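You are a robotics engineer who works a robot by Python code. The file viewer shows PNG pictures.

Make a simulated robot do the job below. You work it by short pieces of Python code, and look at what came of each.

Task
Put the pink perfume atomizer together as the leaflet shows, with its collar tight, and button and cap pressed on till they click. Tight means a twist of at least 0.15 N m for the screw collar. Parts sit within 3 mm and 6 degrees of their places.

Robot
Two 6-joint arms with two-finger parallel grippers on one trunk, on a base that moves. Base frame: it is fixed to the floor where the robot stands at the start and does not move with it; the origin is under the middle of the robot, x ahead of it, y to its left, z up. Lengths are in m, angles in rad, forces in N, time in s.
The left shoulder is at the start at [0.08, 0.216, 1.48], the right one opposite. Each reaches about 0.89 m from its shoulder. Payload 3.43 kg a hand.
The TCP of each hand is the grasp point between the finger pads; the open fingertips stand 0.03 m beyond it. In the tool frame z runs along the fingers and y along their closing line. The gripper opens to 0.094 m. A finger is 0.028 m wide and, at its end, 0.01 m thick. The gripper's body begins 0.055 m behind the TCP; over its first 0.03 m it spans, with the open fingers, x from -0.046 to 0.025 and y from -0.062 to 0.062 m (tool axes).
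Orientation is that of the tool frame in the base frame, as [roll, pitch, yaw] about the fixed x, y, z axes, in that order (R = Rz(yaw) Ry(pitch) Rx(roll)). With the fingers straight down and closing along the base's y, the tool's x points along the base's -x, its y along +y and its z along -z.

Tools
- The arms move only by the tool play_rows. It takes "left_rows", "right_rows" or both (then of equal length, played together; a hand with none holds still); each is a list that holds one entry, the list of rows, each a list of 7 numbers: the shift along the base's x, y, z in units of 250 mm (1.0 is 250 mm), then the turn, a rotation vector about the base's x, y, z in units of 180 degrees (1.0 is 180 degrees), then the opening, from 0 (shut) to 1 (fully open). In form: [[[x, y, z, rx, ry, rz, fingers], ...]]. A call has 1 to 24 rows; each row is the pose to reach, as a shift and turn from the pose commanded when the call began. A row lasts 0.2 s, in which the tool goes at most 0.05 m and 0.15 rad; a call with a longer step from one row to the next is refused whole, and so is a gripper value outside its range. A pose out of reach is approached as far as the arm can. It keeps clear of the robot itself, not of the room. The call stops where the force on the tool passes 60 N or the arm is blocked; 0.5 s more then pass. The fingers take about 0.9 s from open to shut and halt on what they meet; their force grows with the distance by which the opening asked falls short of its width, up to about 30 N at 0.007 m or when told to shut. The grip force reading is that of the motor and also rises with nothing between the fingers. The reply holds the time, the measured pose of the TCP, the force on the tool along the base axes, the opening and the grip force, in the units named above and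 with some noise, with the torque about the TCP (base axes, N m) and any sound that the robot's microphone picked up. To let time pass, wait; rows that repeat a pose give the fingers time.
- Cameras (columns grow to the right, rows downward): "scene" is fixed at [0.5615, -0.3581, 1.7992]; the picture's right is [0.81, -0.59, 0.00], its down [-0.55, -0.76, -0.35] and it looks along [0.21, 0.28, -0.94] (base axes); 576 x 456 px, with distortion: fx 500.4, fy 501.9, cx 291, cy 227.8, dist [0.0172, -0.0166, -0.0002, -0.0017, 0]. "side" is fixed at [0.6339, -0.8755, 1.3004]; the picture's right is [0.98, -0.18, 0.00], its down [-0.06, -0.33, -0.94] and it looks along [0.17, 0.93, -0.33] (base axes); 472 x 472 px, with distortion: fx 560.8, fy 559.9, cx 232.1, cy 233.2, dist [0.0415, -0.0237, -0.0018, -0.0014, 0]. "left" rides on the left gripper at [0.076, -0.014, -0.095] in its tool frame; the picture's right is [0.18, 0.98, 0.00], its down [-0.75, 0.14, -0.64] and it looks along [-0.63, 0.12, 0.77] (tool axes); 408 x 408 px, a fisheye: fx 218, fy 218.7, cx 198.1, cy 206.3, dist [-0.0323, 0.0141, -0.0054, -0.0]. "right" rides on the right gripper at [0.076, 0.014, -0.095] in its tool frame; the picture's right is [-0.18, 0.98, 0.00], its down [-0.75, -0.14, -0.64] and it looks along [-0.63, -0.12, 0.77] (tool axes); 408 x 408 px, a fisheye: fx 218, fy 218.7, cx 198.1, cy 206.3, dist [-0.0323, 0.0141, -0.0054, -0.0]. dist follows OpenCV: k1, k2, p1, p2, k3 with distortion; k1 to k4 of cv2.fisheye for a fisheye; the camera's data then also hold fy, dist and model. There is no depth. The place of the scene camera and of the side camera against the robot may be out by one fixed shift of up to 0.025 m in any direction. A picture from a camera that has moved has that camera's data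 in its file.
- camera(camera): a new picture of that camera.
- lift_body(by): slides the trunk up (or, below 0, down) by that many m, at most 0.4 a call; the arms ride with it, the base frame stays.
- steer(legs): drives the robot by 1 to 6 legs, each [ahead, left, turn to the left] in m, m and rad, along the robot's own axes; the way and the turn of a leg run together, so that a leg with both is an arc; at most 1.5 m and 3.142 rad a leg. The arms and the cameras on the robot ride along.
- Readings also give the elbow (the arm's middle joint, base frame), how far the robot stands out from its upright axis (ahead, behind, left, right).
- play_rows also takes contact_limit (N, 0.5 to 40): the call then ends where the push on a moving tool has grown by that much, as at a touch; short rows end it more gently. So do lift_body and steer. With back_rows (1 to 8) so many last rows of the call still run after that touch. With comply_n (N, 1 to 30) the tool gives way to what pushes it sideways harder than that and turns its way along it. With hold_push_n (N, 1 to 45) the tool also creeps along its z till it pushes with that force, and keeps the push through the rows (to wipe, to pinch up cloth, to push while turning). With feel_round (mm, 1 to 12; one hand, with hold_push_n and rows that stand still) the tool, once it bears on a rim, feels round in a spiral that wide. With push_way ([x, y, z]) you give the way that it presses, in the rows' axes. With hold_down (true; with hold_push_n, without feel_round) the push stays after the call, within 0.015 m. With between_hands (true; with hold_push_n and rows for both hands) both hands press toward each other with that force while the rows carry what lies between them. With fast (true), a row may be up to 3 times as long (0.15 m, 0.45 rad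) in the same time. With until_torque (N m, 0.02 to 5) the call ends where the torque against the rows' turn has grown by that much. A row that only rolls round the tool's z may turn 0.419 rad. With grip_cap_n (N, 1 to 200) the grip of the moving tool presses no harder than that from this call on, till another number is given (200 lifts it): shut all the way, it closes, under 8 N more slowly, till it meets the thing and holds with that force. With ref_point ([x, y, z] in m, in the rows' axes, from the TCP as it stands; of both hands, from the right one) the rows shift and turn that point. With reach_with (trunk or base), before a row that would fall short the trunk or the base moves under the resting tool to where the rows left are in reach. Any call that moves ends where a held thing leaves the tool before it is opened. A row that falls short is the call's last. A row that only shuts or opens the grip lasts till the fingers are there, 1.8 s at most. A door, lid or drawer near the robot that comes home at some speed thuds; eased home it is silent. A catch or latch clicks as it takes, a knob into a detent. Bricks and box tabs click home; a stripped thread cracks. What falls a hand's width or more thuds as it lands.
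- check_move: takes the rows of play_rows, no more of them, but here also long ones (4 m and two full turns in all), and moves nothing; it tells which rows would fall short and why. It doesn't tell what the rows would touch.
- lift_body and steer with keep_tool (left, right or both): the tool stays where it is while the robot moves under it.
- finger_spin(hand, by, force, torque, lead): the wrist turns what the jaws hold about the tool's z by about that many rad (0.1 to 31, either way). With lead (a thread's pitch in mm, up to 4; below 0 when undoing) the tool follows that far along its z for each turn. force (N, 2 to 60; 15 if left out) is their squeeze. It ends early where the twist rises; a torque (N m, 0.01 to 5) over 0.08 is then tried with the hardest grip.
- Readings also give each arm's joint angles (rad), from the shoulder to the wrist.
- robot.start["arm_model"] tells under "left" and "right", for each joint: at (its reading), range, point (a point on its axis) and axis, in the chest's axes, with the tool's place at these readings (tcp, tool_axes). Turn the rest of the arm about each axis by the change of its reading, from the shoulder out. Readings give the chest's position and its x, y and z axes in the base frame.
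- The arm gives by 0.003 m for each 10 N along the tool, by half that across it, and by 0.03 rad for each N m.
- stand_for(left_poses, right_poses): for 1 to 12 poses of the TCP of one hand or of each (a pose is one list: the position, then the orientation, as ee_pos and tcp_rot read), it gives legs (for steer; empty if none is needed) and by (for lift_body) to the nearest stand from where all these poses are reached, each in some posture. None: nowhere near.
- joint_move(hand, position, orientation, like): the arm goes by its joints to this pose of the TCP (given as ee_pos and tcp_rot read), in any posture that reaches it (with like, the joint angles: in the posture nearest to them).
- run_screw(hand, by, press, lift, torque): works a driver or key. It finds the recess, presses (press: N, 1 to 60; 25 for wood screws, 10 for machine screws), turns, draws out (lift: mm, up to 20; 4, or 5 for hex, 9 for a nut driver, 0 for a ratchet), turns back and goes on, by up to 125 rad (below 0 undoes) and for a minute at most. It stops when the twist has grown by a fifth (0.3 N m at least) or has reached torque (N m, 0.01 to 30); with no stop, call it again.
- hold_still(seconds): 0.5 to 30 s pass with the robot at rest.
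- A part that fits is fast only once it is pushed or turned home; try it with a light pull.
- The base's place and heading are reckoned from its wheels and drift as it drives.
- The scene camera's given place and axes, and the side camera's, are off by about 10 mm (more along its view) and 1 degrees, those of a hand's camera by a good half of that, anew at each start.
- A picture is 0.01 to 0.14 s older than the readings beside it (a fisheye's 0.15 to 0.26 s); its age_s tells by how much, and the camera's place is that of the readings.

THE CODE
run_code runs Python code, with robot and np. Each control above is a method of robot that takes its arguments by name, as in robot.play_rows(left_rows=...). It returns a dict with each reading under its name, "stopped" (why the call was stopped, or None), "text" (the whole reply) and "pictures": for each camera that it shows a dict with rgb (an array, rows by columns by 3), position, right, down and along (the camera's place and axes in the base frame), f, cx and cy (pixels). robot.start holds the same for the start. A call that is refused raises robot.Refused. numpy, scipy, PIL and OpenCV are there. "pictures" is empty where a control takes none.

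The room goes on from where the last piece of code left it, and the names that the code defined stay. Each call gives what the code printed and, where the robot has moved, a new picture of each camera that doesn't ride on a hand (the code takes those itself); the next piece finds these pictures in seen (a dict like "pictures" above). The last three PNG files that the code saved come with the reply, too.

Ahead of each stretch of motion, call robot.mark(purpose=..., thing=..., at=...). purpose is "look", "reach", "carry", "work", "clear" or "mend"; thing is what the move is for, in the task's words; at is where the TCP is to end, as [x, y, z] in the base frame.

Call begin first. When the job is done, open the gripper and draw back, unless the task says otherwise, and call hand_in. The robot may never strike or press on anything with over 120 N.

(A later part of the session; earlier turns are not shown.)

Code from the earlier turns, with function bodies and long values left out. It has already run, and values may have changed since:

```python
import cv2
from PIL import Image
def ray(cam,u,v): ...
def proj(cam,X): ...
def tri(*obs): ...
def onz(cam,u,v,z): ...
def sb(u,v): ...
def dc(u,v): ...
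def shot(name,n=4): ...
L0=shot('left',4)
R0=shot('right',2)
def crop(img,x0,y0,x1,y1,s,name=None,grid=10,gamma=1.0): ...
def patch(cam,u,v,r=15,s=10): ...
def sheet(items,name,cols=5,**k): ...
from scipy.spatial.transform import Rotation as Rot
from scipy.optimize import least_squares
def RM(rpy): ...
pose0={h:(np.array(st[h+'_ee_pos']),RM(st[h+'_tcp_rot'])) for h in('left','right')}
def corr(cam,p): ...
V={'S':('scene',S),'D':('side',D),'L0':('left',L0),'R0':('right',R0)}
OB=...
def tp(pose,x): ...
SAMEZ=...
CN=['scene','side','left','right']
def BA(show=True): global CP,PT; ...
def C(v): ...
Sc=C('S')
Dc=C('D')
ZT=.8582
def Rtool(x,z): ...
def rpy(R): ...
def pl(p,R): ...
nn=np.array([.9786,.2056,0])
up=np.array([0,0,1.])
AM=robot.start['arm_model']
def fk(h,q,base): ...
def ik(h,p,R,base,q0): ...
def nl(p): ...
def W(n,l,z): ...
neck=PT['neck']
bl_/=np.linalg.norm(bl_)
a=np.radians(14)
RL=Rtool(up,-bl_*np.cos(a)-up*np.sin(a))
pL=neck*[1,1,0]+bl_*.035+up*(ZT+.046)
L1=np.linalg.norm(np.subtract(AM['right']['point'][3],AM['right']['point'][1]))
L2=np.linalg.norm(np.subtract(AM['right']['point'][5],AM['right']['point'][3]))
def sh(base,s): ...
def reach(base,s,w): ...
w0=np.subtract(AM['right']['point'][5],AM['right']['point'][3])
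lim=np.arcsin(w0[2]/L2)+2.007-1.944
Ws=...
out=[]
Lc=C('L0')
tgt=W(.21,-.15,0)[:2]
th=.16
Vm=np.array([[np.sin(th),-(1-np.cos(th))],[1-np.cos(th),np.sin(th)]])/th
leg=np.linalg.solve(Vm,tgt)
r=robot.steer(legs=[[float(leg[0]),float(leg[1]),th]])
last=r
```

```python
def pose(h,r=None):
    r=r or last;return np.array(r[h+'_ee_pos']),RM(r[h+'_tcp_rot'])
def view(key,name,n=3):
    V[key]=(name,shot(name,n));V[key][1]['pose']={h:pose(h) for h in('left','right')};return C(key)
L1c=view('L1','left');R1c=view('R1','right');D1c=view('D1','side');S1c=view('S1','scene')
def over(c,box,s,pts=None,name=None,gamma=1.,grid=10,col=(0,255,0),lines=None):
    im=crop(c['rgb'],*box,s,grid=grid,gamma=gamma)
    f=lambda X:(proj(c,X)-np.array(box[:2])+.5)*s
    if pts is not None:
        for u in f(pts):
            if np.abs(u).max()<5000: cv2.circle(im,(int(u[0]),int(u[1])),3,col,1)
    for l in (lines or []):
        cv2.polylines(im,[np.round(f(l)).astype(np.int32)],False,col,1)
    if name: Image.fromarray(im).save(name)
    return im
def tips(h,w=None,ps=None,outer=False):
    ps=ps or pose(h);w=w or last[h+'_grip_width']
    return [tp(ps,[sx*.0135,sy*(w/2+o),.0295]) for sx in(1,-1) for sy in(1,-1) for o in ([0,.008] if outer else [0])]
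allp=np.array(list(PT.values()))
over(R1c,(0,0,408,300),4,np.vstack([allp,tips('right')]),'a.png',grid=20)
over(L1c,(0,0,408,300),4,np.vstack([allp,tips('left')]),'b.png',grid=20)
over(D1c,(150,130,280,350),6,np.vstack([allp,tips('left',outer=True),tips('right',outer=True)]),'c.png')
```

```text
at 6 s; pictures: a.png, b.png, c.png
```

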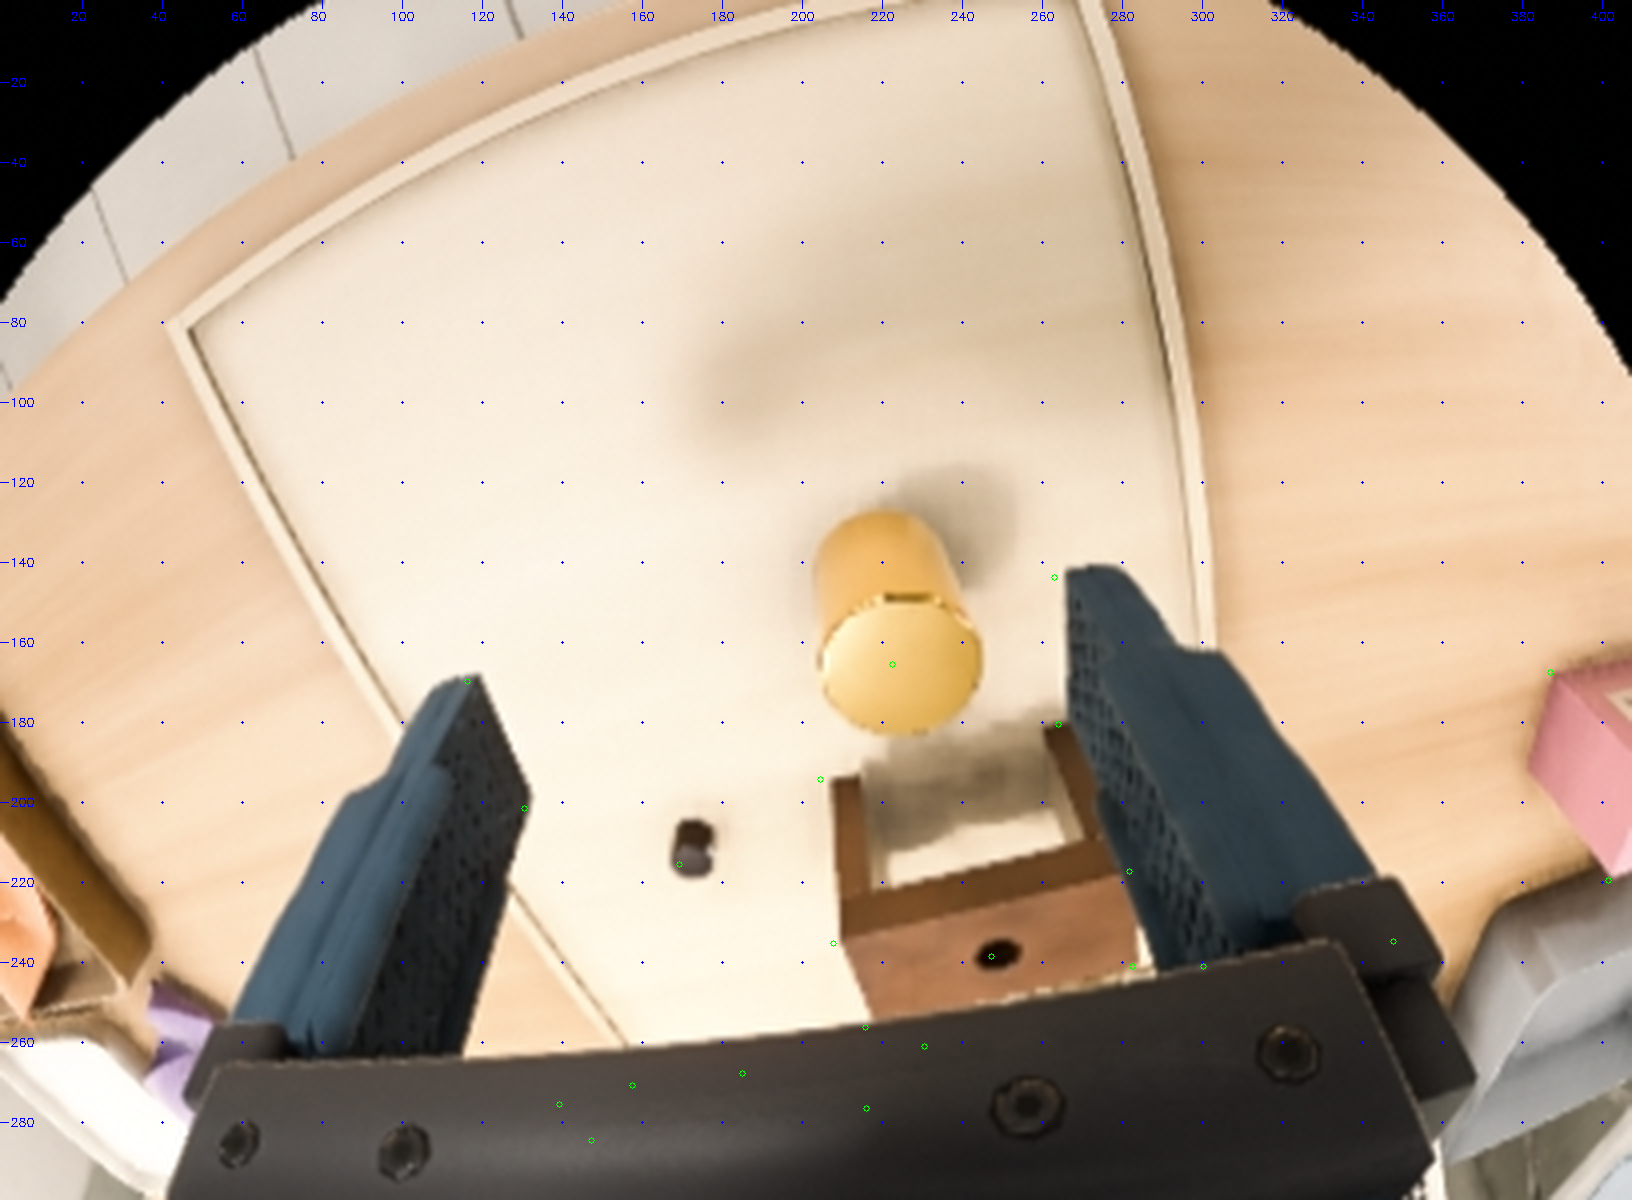

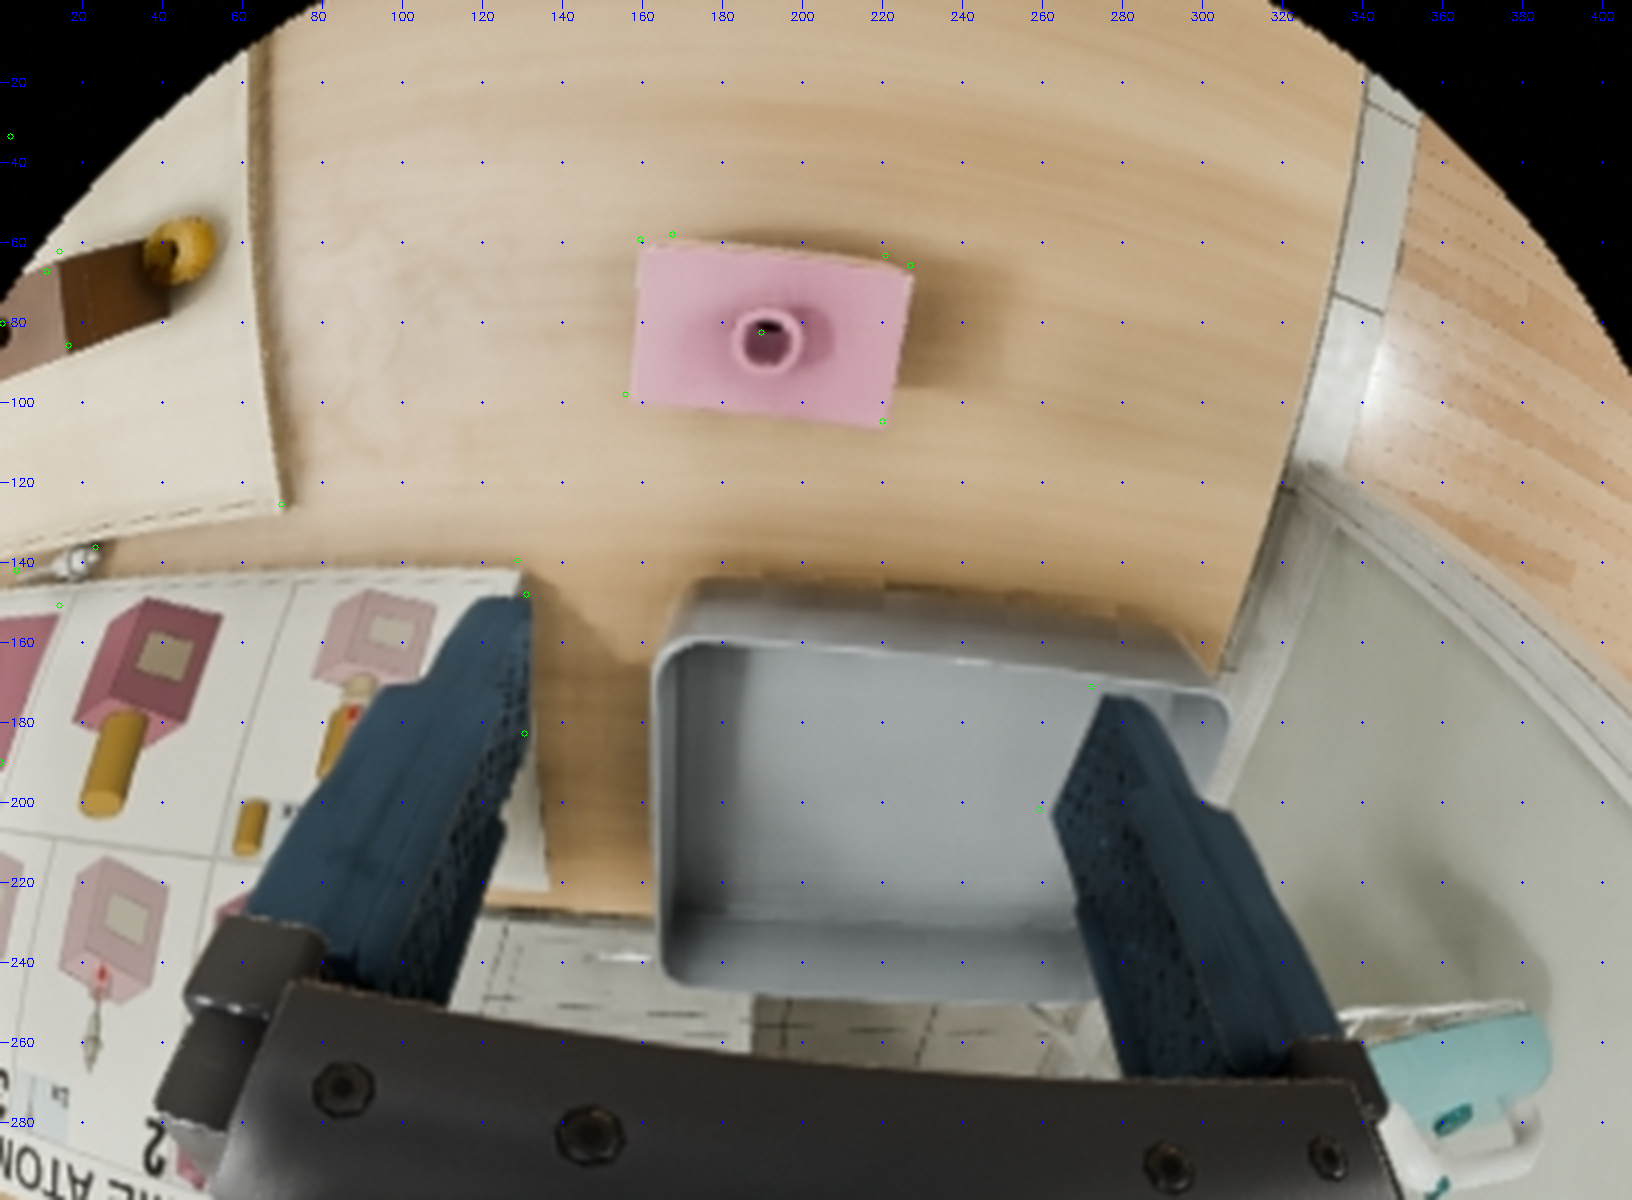

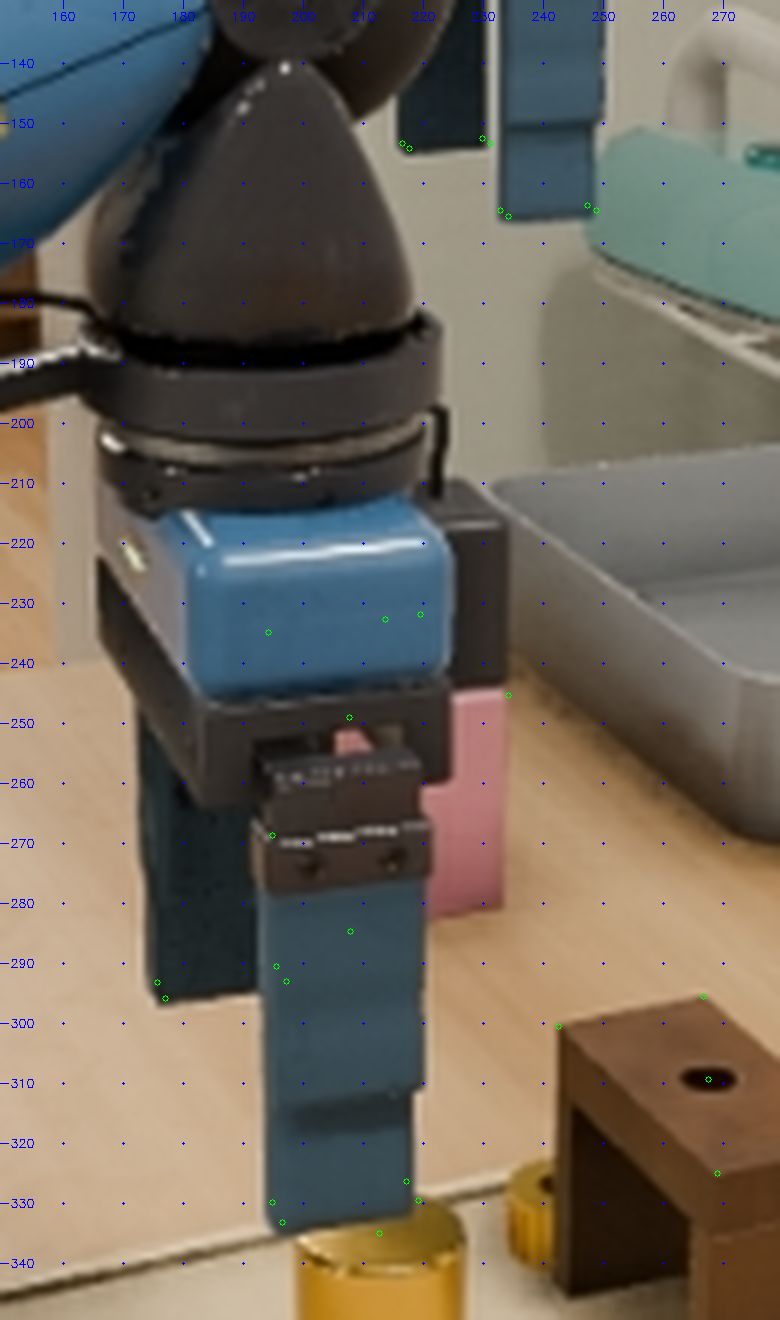

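```python
def rel(c,ps):
    A=np.stack([c['right'],c['down'],c['along']],1)
    return ps[1].T@(c['position']-ps[0]),Rot.from_matrix(ps[1].T@A).as_rotvec()
for h,a,b in(('left',L0,V['L1'][1]),('right',R0,V['R1'][1])):
    print(h,rel(a,pose0[h]),rel(b,pose(h)))
    for i in range(3):
        c=robot.camera(camera=h)['pictures'][h];print(c['position'],c['right'],c['along'])
print(V['D1'][1]['position'],V['D1'][1]['right'],V['S1'][1]['position'])
print(last['left_ee_pos'],last['left_tcp_rot'])
sheet([(R1c,41,80),(R1c,208,194),(R1c,211,235),(R1c,249,238),(R1c,173,211),(R1c,388,168),(R1c,393,212),(R1c,261,181),
 (L1c,160,61),(L1c,228,68),(L1c,157,100),(L1c,221,107),(L1c,191,85),(L1c,70,127),(L1c,130,141),(L1c,15,66),(L1c,17,87),(L1c,15,153),(L1c,42,62),(L1c,17,140)],'a.png')
crop(R1c['rgb'],190,115,260,195,12,'b.png')
```

```text
left (array([ 0.0773, -0.014 , -0.0941]), array([-0.5805, -0.4819,  1.3278])) (array([ 0.0771, -0.0128, -0.0952]), array([-0.5819, -0.4816,  1.3257]))
[0.7221 0.0905 1.2019] [-0.3094  0.9509  0.0007] [ 0.6112  0.1994 -0.766 ]
[0.7221 0.0905 1.2019] [-0.3094  0.9509  0.0007] [ 0.6112  0.1994 -0.766 ]
[0.7221 0.0905 1.2019] [-0.3094  0.9509  0.0007] [ 0.6112  0.1994 -0.766 ]
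right (array([ 0.075 ,  0.013 , -0.0953]), array([-0.5074, -0.6103,  1.6762])) (array([ 0.0753,  0.015 , -0.0937]), array([-0.5056, -0.6088,  1.6768]))
[ 0.6064 -0.26    1.0939] [ 0.0539  0.9986 -0.0013] [ 0.641  -0.0356 -0.7667]
[ 0.6064 -0.26    1.0939] [ 0.0539  0.9986 -0.0013] [ 0.641  -0.0356 -0.7667]
[ 0.6064 -0.26    1.0939] [ 0.0539  0.9986 -0.0013] [ 0.641  -0.0356 -0.7667]
[ 0.6339 -0.8755  1.3004] [ 0.9838 -0.1795  0.    ] [ 0.5615 -0.3581  1.7992]
[0.7969, 0.1131, 1.1067] [3.142, 0.0, -3.012]
at 6 s; pictures: a.png, b.png
```

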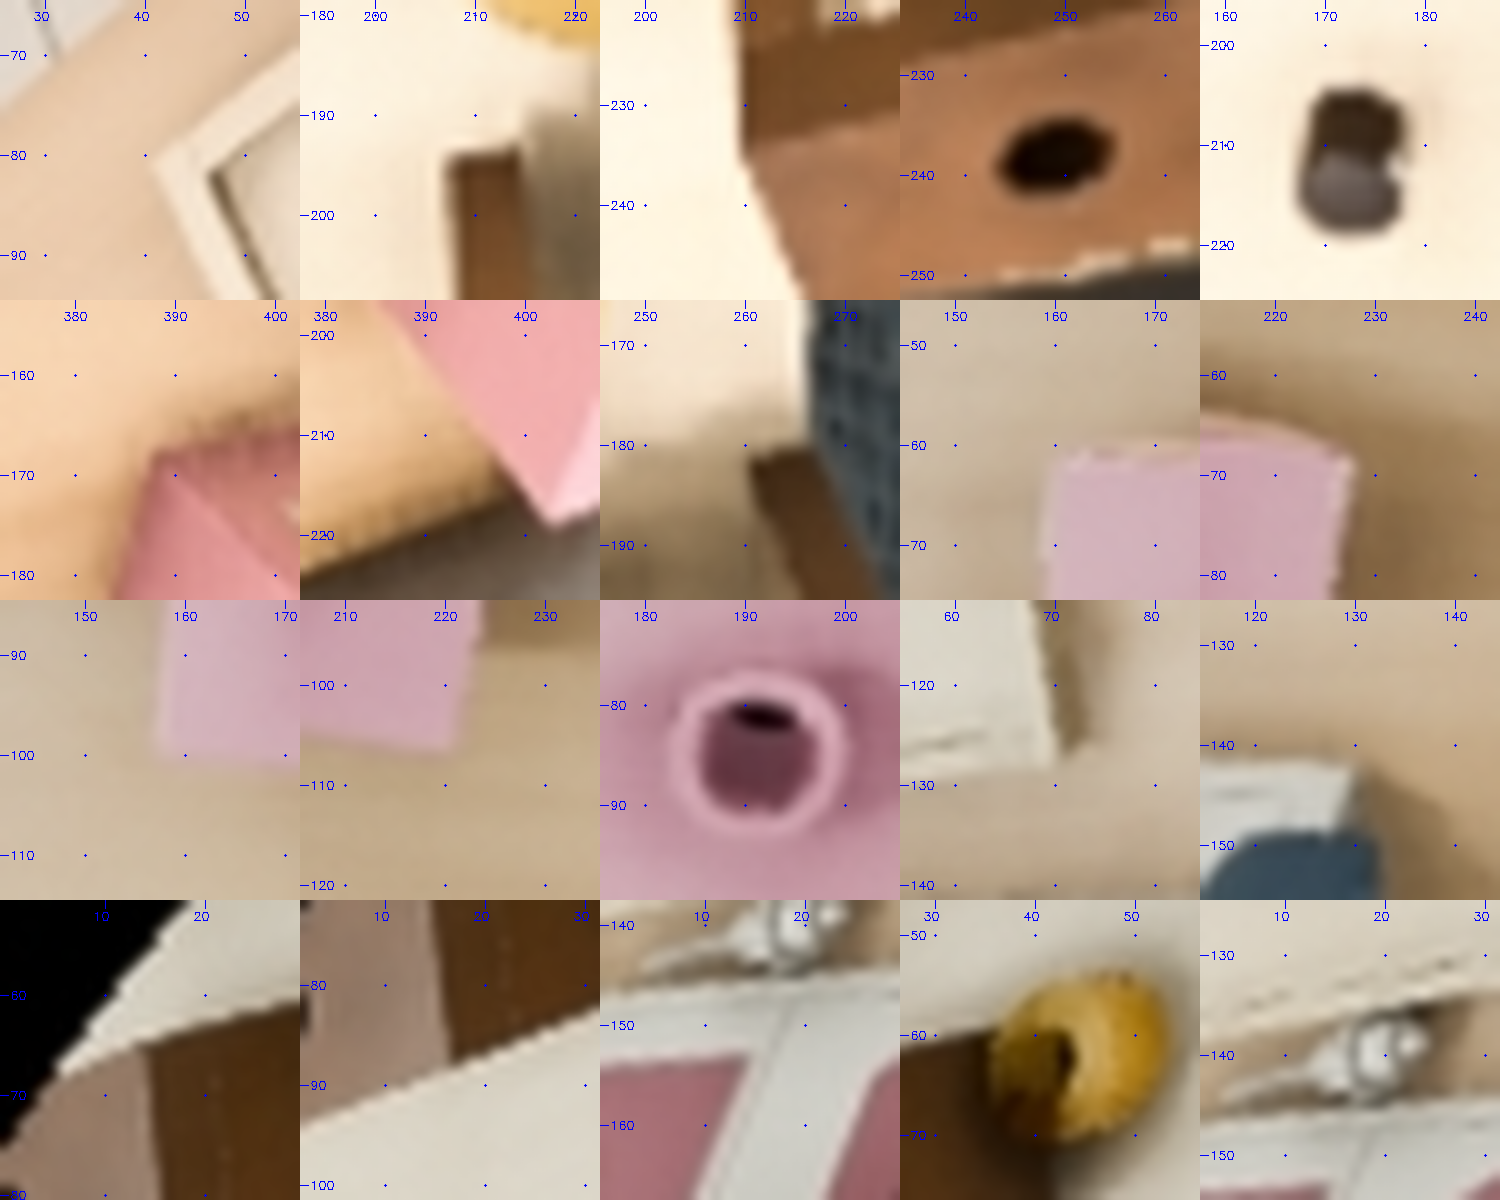

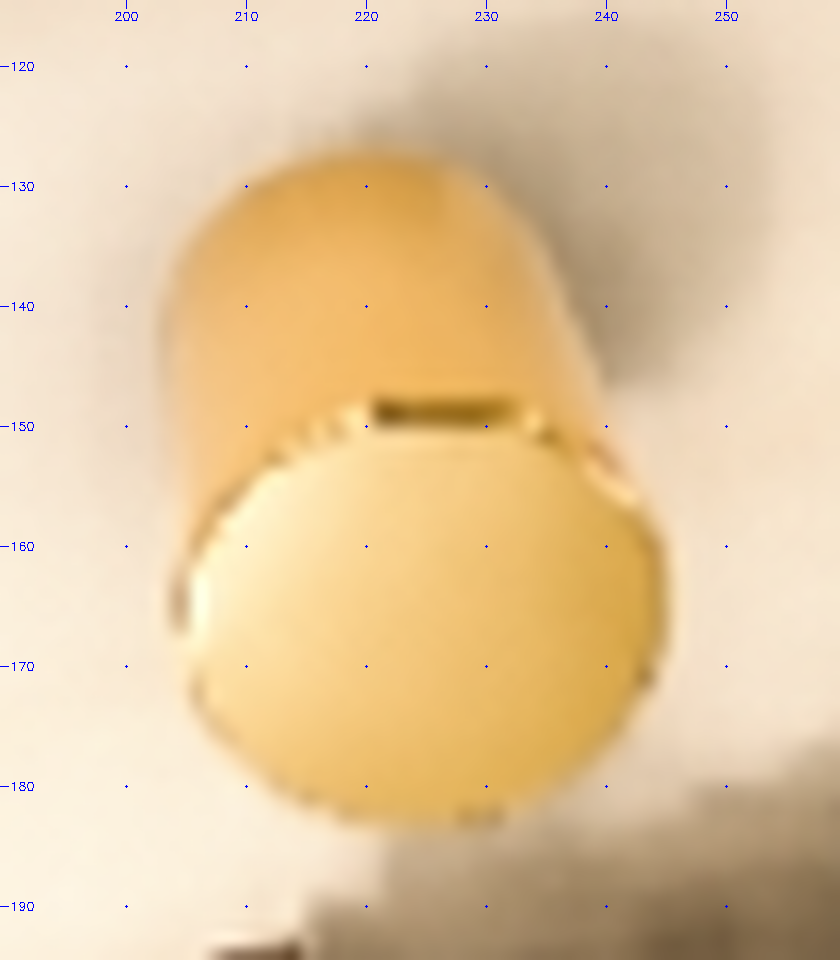

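```python
def mount(h):
    s=1 if h=='left' else -1
    r=np.array([s*.1835,.983,0]);r/=np.linalg.norm(r);al=np.array([-.983*.6424,s*.1835*.6424,.7664]);al/=np.linalg.norm(al)
    return np.array([.076,-s*.0142,-.0947]),np.stack([r,np.cross(al,r),al],1)
def tcp_from(h,c):
    A=Rot.from_matrix(np.stack([c['right'],c['down'],c['along']],1)).as_matrix();m,M=mount(h);R=A@M.T
    return c['position']-R@m,R
def pose(h): return tcp_from(h,robot.camera(camera=h)['pictures'][h])
pose0={'left':tcp_from('left',L0),'right':tcp_from('right',R0)}
pose1={h:pose(h) for h in('left','right')}
for p in(pose0,pose1):
    for h in p: print(h,p[h][0],rpy(p[h][1]))
def add(v,**k):
    for n,uv in k.items(): OB.setdefault(n,{})[v]=uv
add('R1',t_nr=(40.3,80),sb_nr=(207,194),s_nr=(209.7,234.8),s_hole=(249,238.1),but=(172.4,214.8),bb_nr=(387.7,167.6),b_fr=(402.9,219.5),captop=(224.8,166.3))
add('S',t_nr=(340.6,446.3),collar=(323.9,258.9));add('D',collar=(243.3,326.8))
add('L1',b_nr=(159.6,61),b_nl=(228,67.7),b_fr=(156.8,100.3),b_fl=(220.7,106.9),neck=(191.1,85),t_fl=(70.6,127.7),l_bl=(129.7,141.8),s_nl=(14,65),s_fl=(16.9,87.8),p_bl=(14.8,152.3),ptip=(4,144.2))
def mkKN():
  return [('R0',tp(pose0['right'],[.0135,-.047,.0295]),(119.5,167.7),1.),('R0',tp(pose0['right'],[-.0135,-.047,.0295]),(132,199),1.5),
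    ('R0',tp(pose0['right'],[.0135,.047,.0295]),(265.7,141.5),1.),('R0',tp(pose0['right'],[-.0135,.047,.0295]),(266.5,178),2),
    ('L0',tp(pose0['left'],[.0135,-.047,.0295]),(132.2,149.3),1.),('L0',tp(pose0['left'],[-.0135,-.047,.0295]),(132,184),2),
    ('L0',tp(pose0['left'],[.0135,.047,.0295]),(275.5,173),1.),('L0',tp(pose0['left'],[-.0135,.047,.0295]),(262.7,203),1.5),
    ('S',tp(pose0['left'],[0,-.053,.030]),(177.2,158.6),2.),('D',tp(pose0['left'],[0,-.055,.030]),(140,168.6),2),
    ('D',tp(pose1['left'],[0,-.055,.030]),(240.8,166.1),.6),('D',tp(pose1['left'],[0,.047,.030]),(223.3,154.5),.6),
    ('D',tp(pose1['right'],[0,-.055,.030]),(206,333.5),.7),('D',tp(pose1['right'],[.014,.047,.030]),(174.5,297.3),1)]
KN=mkKN()
PRE=('L0','R0')
def BA(show=True):
    global CP,PT,DRIFT
    names=[n for n in OB if len(OB[n])>1]
    X0=np.array([tri(*[(C(v),*uv) for v,uv in OB[n].items()])[0] for n in names])
    byv={v:([i for i,n in enumerate(names) if v in OB[n]],np.array([OB[n][v] for n in names if v in OB[n]])) for v in V}
    used=[v for v in V if byv[v][0] or any(k[0]==v for k in KN)]
    def res(x,dbg=False):
        cp=dict(zip(CN,x[:24].reshape(4,6)));dr=x[24:27];X=x[27:].reshape(-1,3);r=[]
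        Cs={v:corr(V[v][1],cp[V[v][0]]) for v in used}
        for v in used:
            ix,uv=byv[v]
            if not ix: continue
            Y=X[ix]
            if v in PRE: Y=Y@RM([0,0,dr[2]]).T+[dr[0],dr[1],0]
            e=proj(Cs[v],Y)-uv; r+=list(e.ravel()/.4)
            if dbg: print(v,'rms',np.sqrt((e**2).mean()).round(2),[(names[i],q.round(1)) for i,q in zip(ix,e) if np.abs(q).max()>.9])
        for v,Y,uv,s in KN:
            e=proj(Cs[v],Y)[0]-uv; r+=list(e/s)
            if dbg and np.abs(e).max()>1: print('kn',v,uv,e.round(1))
        for g in SAMEZ:
            z=np.array([X[names.index(n),2] for n in g if n in names]); r+=list((z-z.mean())/.0005)
        for k in CN:
            r+=list(cp[k][:3]/(.015 if k in CN[:2] else .005))+list(cp[k][3:]/(.015 if k in CN[:2] else .008))
        r+=list(dr/[.004,.004,.01])
        return np.array(r)
    s=least_squares(res,np.r_[np.concatenate([CP[k] for k in CN]),np.zeros(3),X0.ravel()],loss='soft_l1',x_scale=.01,max_nfev=25)
    CP=dict(zip(CN,s.x[:24].reshape(4,6)));DRIFT=s.x[24:27];PT=dict(zip(names,s.x[27:].reshape(-1,3)))
    res(s.x,True);print('drift',DRIFT)
    for k in CN: print(k,CP[k])
    if show:
        for n in PT: print(n,PT[n])
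BA()
```

```text
left [0.6273 0.1211 1.1057] [ 3.1414 -0.0004  3.1393]
right [ 0.4671 -0.2405  1.0002] [-3.1413  0.0003  3.1393]
left [0.7957 0.1145 1.1072] [ 3.1408  0.0005 -3.0116]
right [ 0.6835 -0.2643  0.9992] [-3.1404 -0.0007 -3.011 ]
S rms 0.21 []
D rms 0.13 []
L0 rms 0.29 []
R0 rms 0.25 []
L1 rms 0.21 []
R1 rms 0.32 [('b_fr', array([-0.9,  0.4]))]
kn R0 (132, 199) [ 1.3 -0.8]
kn R0 (265.7, 141.5) [-1.7  0.3]
kn R0 (266.5, 178) [-1.5  0.1]
kn L0 (132.2, 149.3) [1.4 0.2]
kn L0 (275.5, 173) [-1.1 -0.3]
kn L0 (262.7, 203) [-1.5 -0.1]
kn S (177.2, 158.6) [-2.1  0.3]
kn D (140, 168.6) [-1.8  0.4]
drift [-0.0018  0.0013 -0.004 ]
scene [-0.0081  0.006   0.0146  0.0057 -0.0037 -0.0101]
side [-0.0136  0.0106 -0.0087 -0.0028 -0.002  -0.0063]
left [-0.003  -0.0023  0.0014 -0.0061 -0.0016  0.0034]
right [ 0.0034  0.0017  0.0059 -0.0026 -0.0004  0.0006]
neck [0.7597 0.0914 0.9441]
b_nr [0.7422 0.0471 0.9294]
b_nl [0.7266 0.1261 0.9295]
b_fr [0.7921 0.0567 0.9298]
b_fl [0.7776 0.1355 0.9294]
bb_nr [0.7418 0.0481 0.8586]
bb_nl [0.7268 0.1258 0.8588]
s_hole [ 0.79   -0.2113  0.9358]
s_fl [ 0.7992 -0.1683  0.9357]
s_fr [ 0.8191 -0.2452  0.9357]
s_nr [ 0.7817 -0.2541  0.9355]
s_nl [ 0.7618 -0.178   0.9356]
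sb_nr [ 0.781  -0.255   0.8659]
captop [ 0.71   -0.2384  0.919 ]
t_nl [ 0.535  -0.1848  0.8697]
t_fl [ 0.8843 -0.0949  0.8698]
t_fr [ 0.9491 -0.3471  0.8698]
table [0.4219 0.2441 0.8587]
l_bl [0.8914 0.0196 0.8631]
l_tl [1.0387 0.0521 1.1241]
l_br [ 0.9788 -0.3922  0.8632]
p_bl [ 0.9565 -0.2402  0.8804]
p_tl [ 1.0003 -0.2307  0.9578]
p_br [ 0.985  -0.3746  0.8803]
ptip [ 0.9537 -0.2964  0.8604]
pstem [ 0.9232 -0.2146  0.8707]
but [ 0.8018 -0.3015  0.8801]
t_nr [ 0.5986 -0.4363  0.8718]
collar [ 0.7667 -0.1609  0.8836]
at 6 s; pictures: none, as the robot has not moved
```

```python
from scipy.interpolate import CubicSpline
from scipy.spatial.transform import RotationSpline
WMAX=.094
OPEN={'left':1.,'right':1.}
def path(h,ways,n,start=None,ease=.5):
    """ways: list of (p,R,open) ; smooth path from the present pose"""
    p0,R0_=start or pose(h)
    Ps=[p0];Rs=[R0_];Os=[OPEN[h]]
    for p,R,o in ways:
        Ps.append(Ps[-1] if p is None else np.array(p));Rs.append(Rs[-1] if R is None else R);Os.append(Os[-1] if o is None else o)
    d=[max(np.linalg.norm(Ps[i+1]-Ps[i])/.05,Rot.from_matrix(Rs[i+1]@Rs[i].T).magnitude()/.15,1e-3) for i in range(len(ways))]
    t=np.r_[0,np.cumsum(d)]/sum(d)
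    from scipy.interpolate import PchipInterpolator as PI
    fp=PI(t,np.array(Ps));fr=PI(t,np.array([Rot.from_matrix(R@R0_.T).as_rotvec() for R in Rs]))
    u=np.arange(1,n+1)/n;s=np.clip(u-ease*np.sin(2*np.pi*u)/(2*np.pi),0,1)
    return [[*map(float,(fp(a)-p0)/.25),*map(float,fr(a)/np.pi),float(np.interp(a,t,Os))] for a in s]
def steps(rows):
    a=np.array([[0]*7]+rows);R=Rot.from_rotvec(a[:,3:6]*np.pi)
    return np.linalg.norm(np.diff(a[:,:3],axis=0),axis=1).max()*.25,(R[1:]*R[:-1].inv()).magnitude().max()
def show(r,hs=('left','right')):
    for l in r['text'].split('\n'):
        if any(l.startswith(k) for k in('trunk','robot x','stands','chest axes','left_elbow','right_elbow')): continue
        if l.startswith('left_') and 'left' not in hs or l.startswith('right_') and 'right' not in hs: continue
        print(l)
def play(left=None,right=None,**k):
    global last
    a={}
    if left is not None: a['left_rows']=[left]
    if right is not None: a['right_rows']=[right]
    last=robot.play_rows(**a,**k)
    if left is not None: OPEN['left']=left[-1][6]
    if right is not None: OPEN['right']=right[-1][6]
    show(last,[h for h,x in(('left',left),('right',right)) if x is not None]);return last
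ZT=.8587;neck=PT['neck'].copy()
bl_=PT['b_nl']-PT['b_nr']+PT['b_fl']-PT['b_fr'];bl_[2]=0;bl_/=np.linalg.norm(bl_)
a=np.radians(14);RL=Rtool(up,-bl_*np.cos(a)-up*np.sin(a));pL=neck*[1,1,0]+bl_*.033+up*(ZT+.046)
ax=(PT['pstem']-PT['ptip'])*[1,1,0];ax/=np.linalg.norm(ax);print(ax)
Rp=Rtool([-.31,.95,0],-up)
hov=PT['pstem']*[1,1,0]-ax*.005-nn*.004+up*.935
DZ=.15
rl=path('left',[(pL-RL[:,2]*.055+up*(DZ+.005),RL,1.)],19)
rr=path('right',[(W(.72,-.40,1.035),Rot.from_rotvec([0,0,-.5]).as_matrix()@pose1['right'][1],.8),(hov+up*DZ,Rp,.45)],19)
print(steps(rl),steps(rr))
print(robot.check_move(left_rows=[rl],right_rows=[rr])['text'])
def base_now(dz=0):
    c=last['chest position'];A=last['chest axes'];return [c[0],c[1],c[2]+dz,np.arctan2(A[0][1],A[0][0])]
def sim(h,rows,dz=0,start=None,q=None,every=3):
    p0,R0_=start or pose(h);q=last[h+'_joint angles'] if q is None else q;b=base_now(dz)
    for i,w in enumerate(rows):
        q,e=ik(h,p0+np.array(w[:3])*.25,Rot.from_rotvec(np.array(w[3:6])*np.pi).as_matrix()@R0_,b,q)
        if i%every==0 or i==len(rows)-1 or e>1e-3:
            f=fk(h,q,b);print(i,q.round(2),round(e,4),'tcp',nl(f[0]).round(3),'wrist',nl(f[2][5]).round(3),'elbow',nl(f[2][3]).round(3))
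    return q
sim('left',rl);sim('right',rr)
print(reach(base_now(-DZ),-1,hov+nn*.004+up*(.205-.036)))
```

```text
[-0.3488  0.9372  0.    ]
(np.float64(0.006916924064784664), np.float64(0.1576385455527345)) (np.float64(0.020133681875486024), np.float64(0.1092548599622401))
left hand would fall short: row 3, 4, 5, 6, 7, 8, 9, 10, 11 (row 3: joint 5 at its end (1 is at the shoulder); short by 0.004 m and 0.07 rad; another posture of the arm reaches the last pose; with reach_with the robot looks for a place from which the rows are in reach)
0 [-0.15  0.66  0.    1.32  0.04 -2.01  0.2 ] 0.0005 tcp [ 0.801 -0.05   1.106] wrist [ 0.807 -0.044  1.311] elbow [0.51  0.025 1.216]
1 [-0.14  0.67  0.    1.3   0.08 -2.01  0.24] 0.0031 tcp [ 0.802 -0.048  1.103] wrist [ 0.812 -0.036  1.308] elbow [0.512 0.029 1.218]
2 [-0.12  0.68  0.    1.27  0.12 -2.01  0.29] 0.0059 tcp [ 0.802 -0.046  1.101] wrist [ 0.818 -0.026  1.304] elbow [0.515 0.033 1.22 ]
3 [-0.09  0.69  0.    1.24  0.18 -2.01  0.35] 0.0085 tcp [ 0.802 -0.043  1.098] wrist [ 0.825 -0.013  1.299] elbow [0.519 0.039 1.222]
4 [-0.06  0.7   0.    1.2   0.26 -2.01  0.41] 0.0108 tcp [ 0.802 -0.04   1.095] wrist [0.832 0.003 1.293] elbow [0.522 0.046 1.225]
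5 [-0.03  0.71  0.    1.16  0.34 -2.01  0.49] 0.0122 tcp [ 0.8   -0.037  1.092] wrist [0.839 0.022 1.284] elbow [0.526 0.055 1.228]
6 [ 0.01  0.72  0.    1.11  0.44 -2.01  0.58] 0.0126 tcp [ 0.798 -0.032  1.089] wrist [0.845 0.044 1.274] elbow [0.529 0.065 1.23 ]
7 [ 0.05  0.72  0.    1.07  0.54 -2.01  0.67] 0.0114 tcp [ 0.795 -0.027  1.087] wrist [0.848 0.067 1.262] elbow [0.53  0.075 1.23 ]
8 [ 0.09  0.71  0.    1.03  0.64 -2.01  0.77] 0.0088 tcp [ 0.79  -0.021  1.086] wrist [0.847 0.092 1.248] elbow [0.528 0.087 1.229]
9 [ 0.13  0.7   0.    1.01  0.75 -2.01  0.87] 0.0048 tcp [ 0.784 -0.014  1.086] wrist [0.844 0.116 1.233] elbow [0.525 0.097 1.225]
12 [ 0.24  0.63  0.    0.97  1.02 -1.96  1.14] 0.0 tcp [0.773 0.002 1.081] wrist [0.819 0.174 1.183] elbow [0.505 0.122 1.209]
15 [ 0.3   0.56  0.    0.98  1.2  -1.88  1.32] 0.0 tcp [0.767 0.013 1.076] wrist [0.79  0.205 1.145] elbow [0.482 0.133 1.191]
18 [ 0.34  0.5   0.    1.    1.3  -1.83  1.44] 0.0 tcp [0.764 0.02  1.073] wrist [0.767 0.218 1.123] elbow [0.464 0.136 1.179]
0 [ 0.05  0.14  0.    1.81 -0.   -1.95 -0.02] 0.0 tcp [ 0.623 -0.399  1.002] wrist [ 0.623 -0.399  1.207] elbow [ 0.317 -0.359  1.125]
3 [ 0.04  0.23  0.    1.72 -0.   -1.95  0.14] 0.0 tcp [ 0.656 -0.399  1.013] wrist [ 0.657 -0.399  1.218] elbow [ 0.35  -0.362  1.135]
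6 [ 0.03  0.38  0.    1.56 -0.   -1.94  0.4 ] 0.0 tcp [ 0.707 -0.4    1.03 ] wrist [ 0.707 -0.4    1.235] elbow [ 0.399 -0.366  1.156]
9 [ 0.02  0.55  0.    1.34 -0.   -1.89  0.72] 0.0 tcp [ 0.763 -0.401  1.05 ] wrist [ 0.764 -0.401  1.255] elbow [ 0.452 -0.37   1.19 ]
12 [ 0.02  0.72  0.    1.1   0.   -1.82  1.03] 0.0 tcp [ 0.811 -0.403  1.068] wrist [ 0.811 -0.403  1.273] elbow [ 0.496 -0.373  1.23 ]
15 [ 0.02  0.83  0.    0.92  0.   -1.75  1.24] 0.0 tcp [ 0.84  -0.404  1.079] wrist [ 0.841 -0.404  1.284] elbow [ 0.523 -0.375  1.263]
18 [ 0.02  0.91  0.    0.8   0.   -1.7   1.37] 0.0 tcp [ 0.856 -0.405  1.085] wrist [ 0.856 -0.405  1.29 ] elbow [ 0.538 -0.376  1.285]
(np.float64(0.6705833562216147), np.float64(-0.12919561264810078))
at 6 s; pictures: scene, side
```

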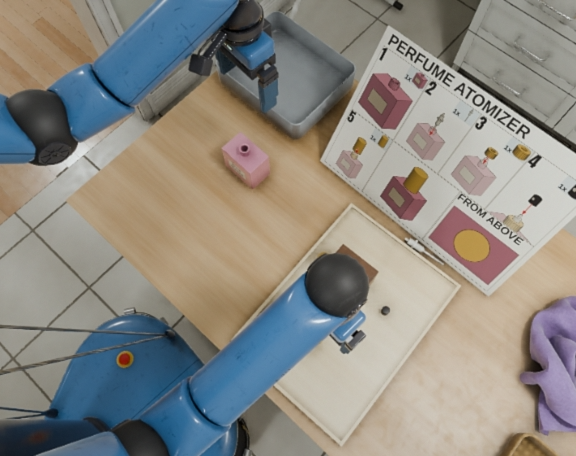

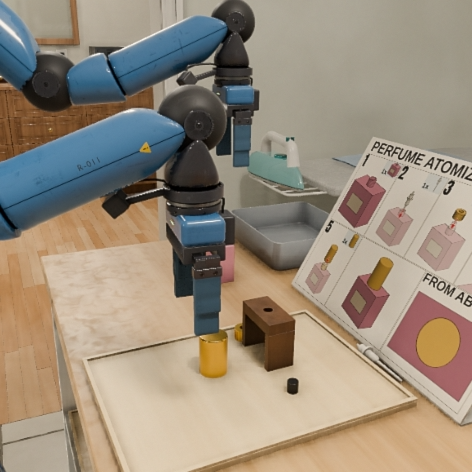

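```python
def jpath(h,p,R,o,n,qg=None,ease=.5):
    p0,R0_=pose(h);b=base_now()
    q0,_=ik(h,p0,R0_,b,last[h+'_joint angles']);q1,e=ik(h,p,R,b,q0 if qg is None else qg);print('q1',q1.round(2),e)
    u=np.arange(1,n+1)/n;s=u-ease*np.sin(2*np.pi*u)/(2*np.pi);rows=[]
    for a in s:
        x,Rx,_=fk(h,q0+(q1-q0)*a,b)
        rows.append([*map(float,(x-p0)/.25),*map(float,Rot.from_matrix(Rx@R0_.T).as_rotvec()/np.pi),float(np.clip(OPEN[h]+(o-OPEN[h])*a,0,1))])
    return rows
rl=jpath('left',pL-RL[:,2]*.055+up*(DZ+.005),RL,1.,21,qg=[.34,.5,0,1,1.3,-1.83,1.44])
rr=path('right',[(W(.72,-.40,1.035),Rot.from_rotvec([0,0,-.5]).as_matrix()@pose1['right'][1],.8),(hov+up*DZ,Rp,.45)],21)
print(steps(rl));sim('left',rl)
ck=robot.check_move(left_rows=[rl],right_rows=[rr])['text'];print(ck)
if 'short' not in ck and steps(rl)[1]<.15:
    robot.mark(purpose='reach',thing='pump',at=[float(x) for x in hov])
    play(rl,rr)
    print(pose('right')[0],hov+up*DZ,pose('left')[0])
```

```text
q1 [ 0.34  0.5   0.    1.    1.3  -1.83  1.44] 8.509853873400804e-10
(np.float64(0.00758871457652427), np.float64(0.14614974301896796))
0 [-0.16  0.65  0.    1.33  0.03 -1.99  0.2 ] 0.0 tcp [ 0.801 -0.05   1.103] wrist [ 0.804 -0.045  1.308] elbow [0.507 0.025 1.213]
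3 [-0.11  0.64  0.    1.3   0.15 -1.98  0.31] 0.0 tcp [ 0.796 -0.046  1.087] wrist [ 0.809 -0.02   1.29 ] elbow [0.505 0.037 1.21 ]
6 [-0.03  0.62  0.    1.25  0.34 -1.95  0.5 ] 0.0 tcp [ 0.787 -0.04   1.069] wrist [0.814 0.022 1.262] elbow [0.502 0.056 1.204]
9 [ 0.07  0.59  0.    1.18  0.6  -1.92  0.76] 0.0 tcp [ 0.775 -0.031  1.055] wrist [0.813 0.078 1.224] elbow [0.495 0.08  1.197]
12 [ 0.17  0.55  0.    1.11  0.88 -1.88  1.02] 0.0 tcp [ 0.767 -0.019  1.054] wrist [0.803 0.135 1.184] elbow [0.485 0.104 1.19 ]
15 [ 0.26  0.53  0.    1.06  1.09 -1.86  1.24] 0.0 tcp [ 0.764 -0.003  1.061] wrist [0.787 0.179 1.152] elbow [0.475 0.121 1.184]
18 [ 0.31  0.51  0.    1.02  1.23 -1.84  1.37] 0.0 tcp [0.764 0.012 1.069] wrist [0.774 0.206 1.132] elbow [0.467 0.132 1.181]
20 [ 0.34  0.5   0.    1.    1.3  -1.83  1.44] 0.0 tcp [0.764 0.02  1.073] wrist [0.767 0.218 1.123] elbow [0.464 0.136 1.179]
every row is in reach
t: 11.0
left_ee_pos: [0.7435, 0.1755, 1.0728]
left_tcp_rot: [3.131, -1.325, -1.373]
left_force: [-0.1, 1.4, -0.1]
left_torque: [-0.02, -0.01, 0.01]
left_grip_width: 0.0939
left_grip_force: 0.0
left_joint angles: [0.337, 0.506, 0.0, 1.0, 1.299, -1.827, 1.438]
right_ee_pos: [0.9202, -0.2209, 1.0864]
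right_tcp_rot: [-3.137, 0.002, 1.889]
right_force: [-0.2, -0.2, 0.9]
right_torque: [0.0, 0.02, -0.03]
right_grip_width: 0.0419
right_grip_force: 0.0
right_joint angles: [0.016, 0.908, 0.0, 0.796, -0.003, -1.705, 1.368]
left joints allow a turn about the tool's z of: [4.363, -1.571]
right joints allow a turn about the tool's z of: [1.571, -4.363]
chest position: [0.1903, -0.0892, 1.4785]
stops so far: 1
[ 0.9205 -0.2207  1.086 ] [ 0.921  -0.2201  1.085 ] [0.7438 0.1764 1.0722]
at 11 s; pictures: scene, side
```

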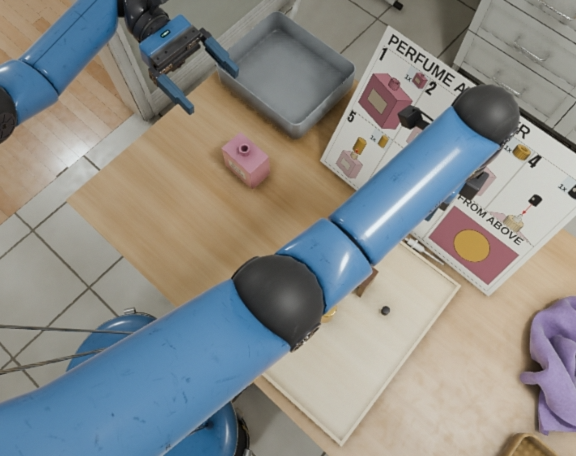

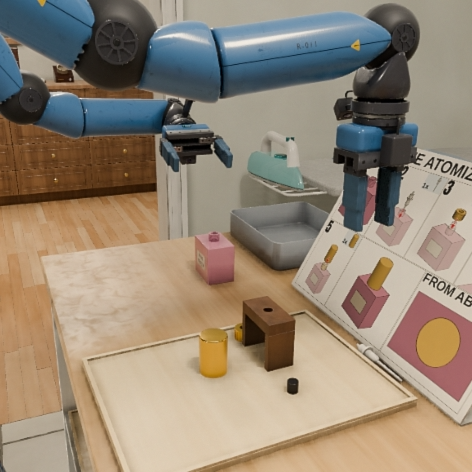

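```python
L2c=view('L2','left');R2c=view('R2','right');D2c=view('D2','side')
allp=np.array(list(PT.values()))
over(R2c,(0,0,408,300),4,np.vstack([allp,tips('right')]),'a.png',grid=20)
over(L2c,(0,0,408,300),4,np.vstack([allp,tips('left')]),'b.png',grid=20)
over(D2c,(320,80,440,240),8,np.vstack([allp,tips('left',outer=True),tips('right',outer=True)]),'c.png')
```

```text
at 11 s; pictures: a.png, b.png, c.png
```

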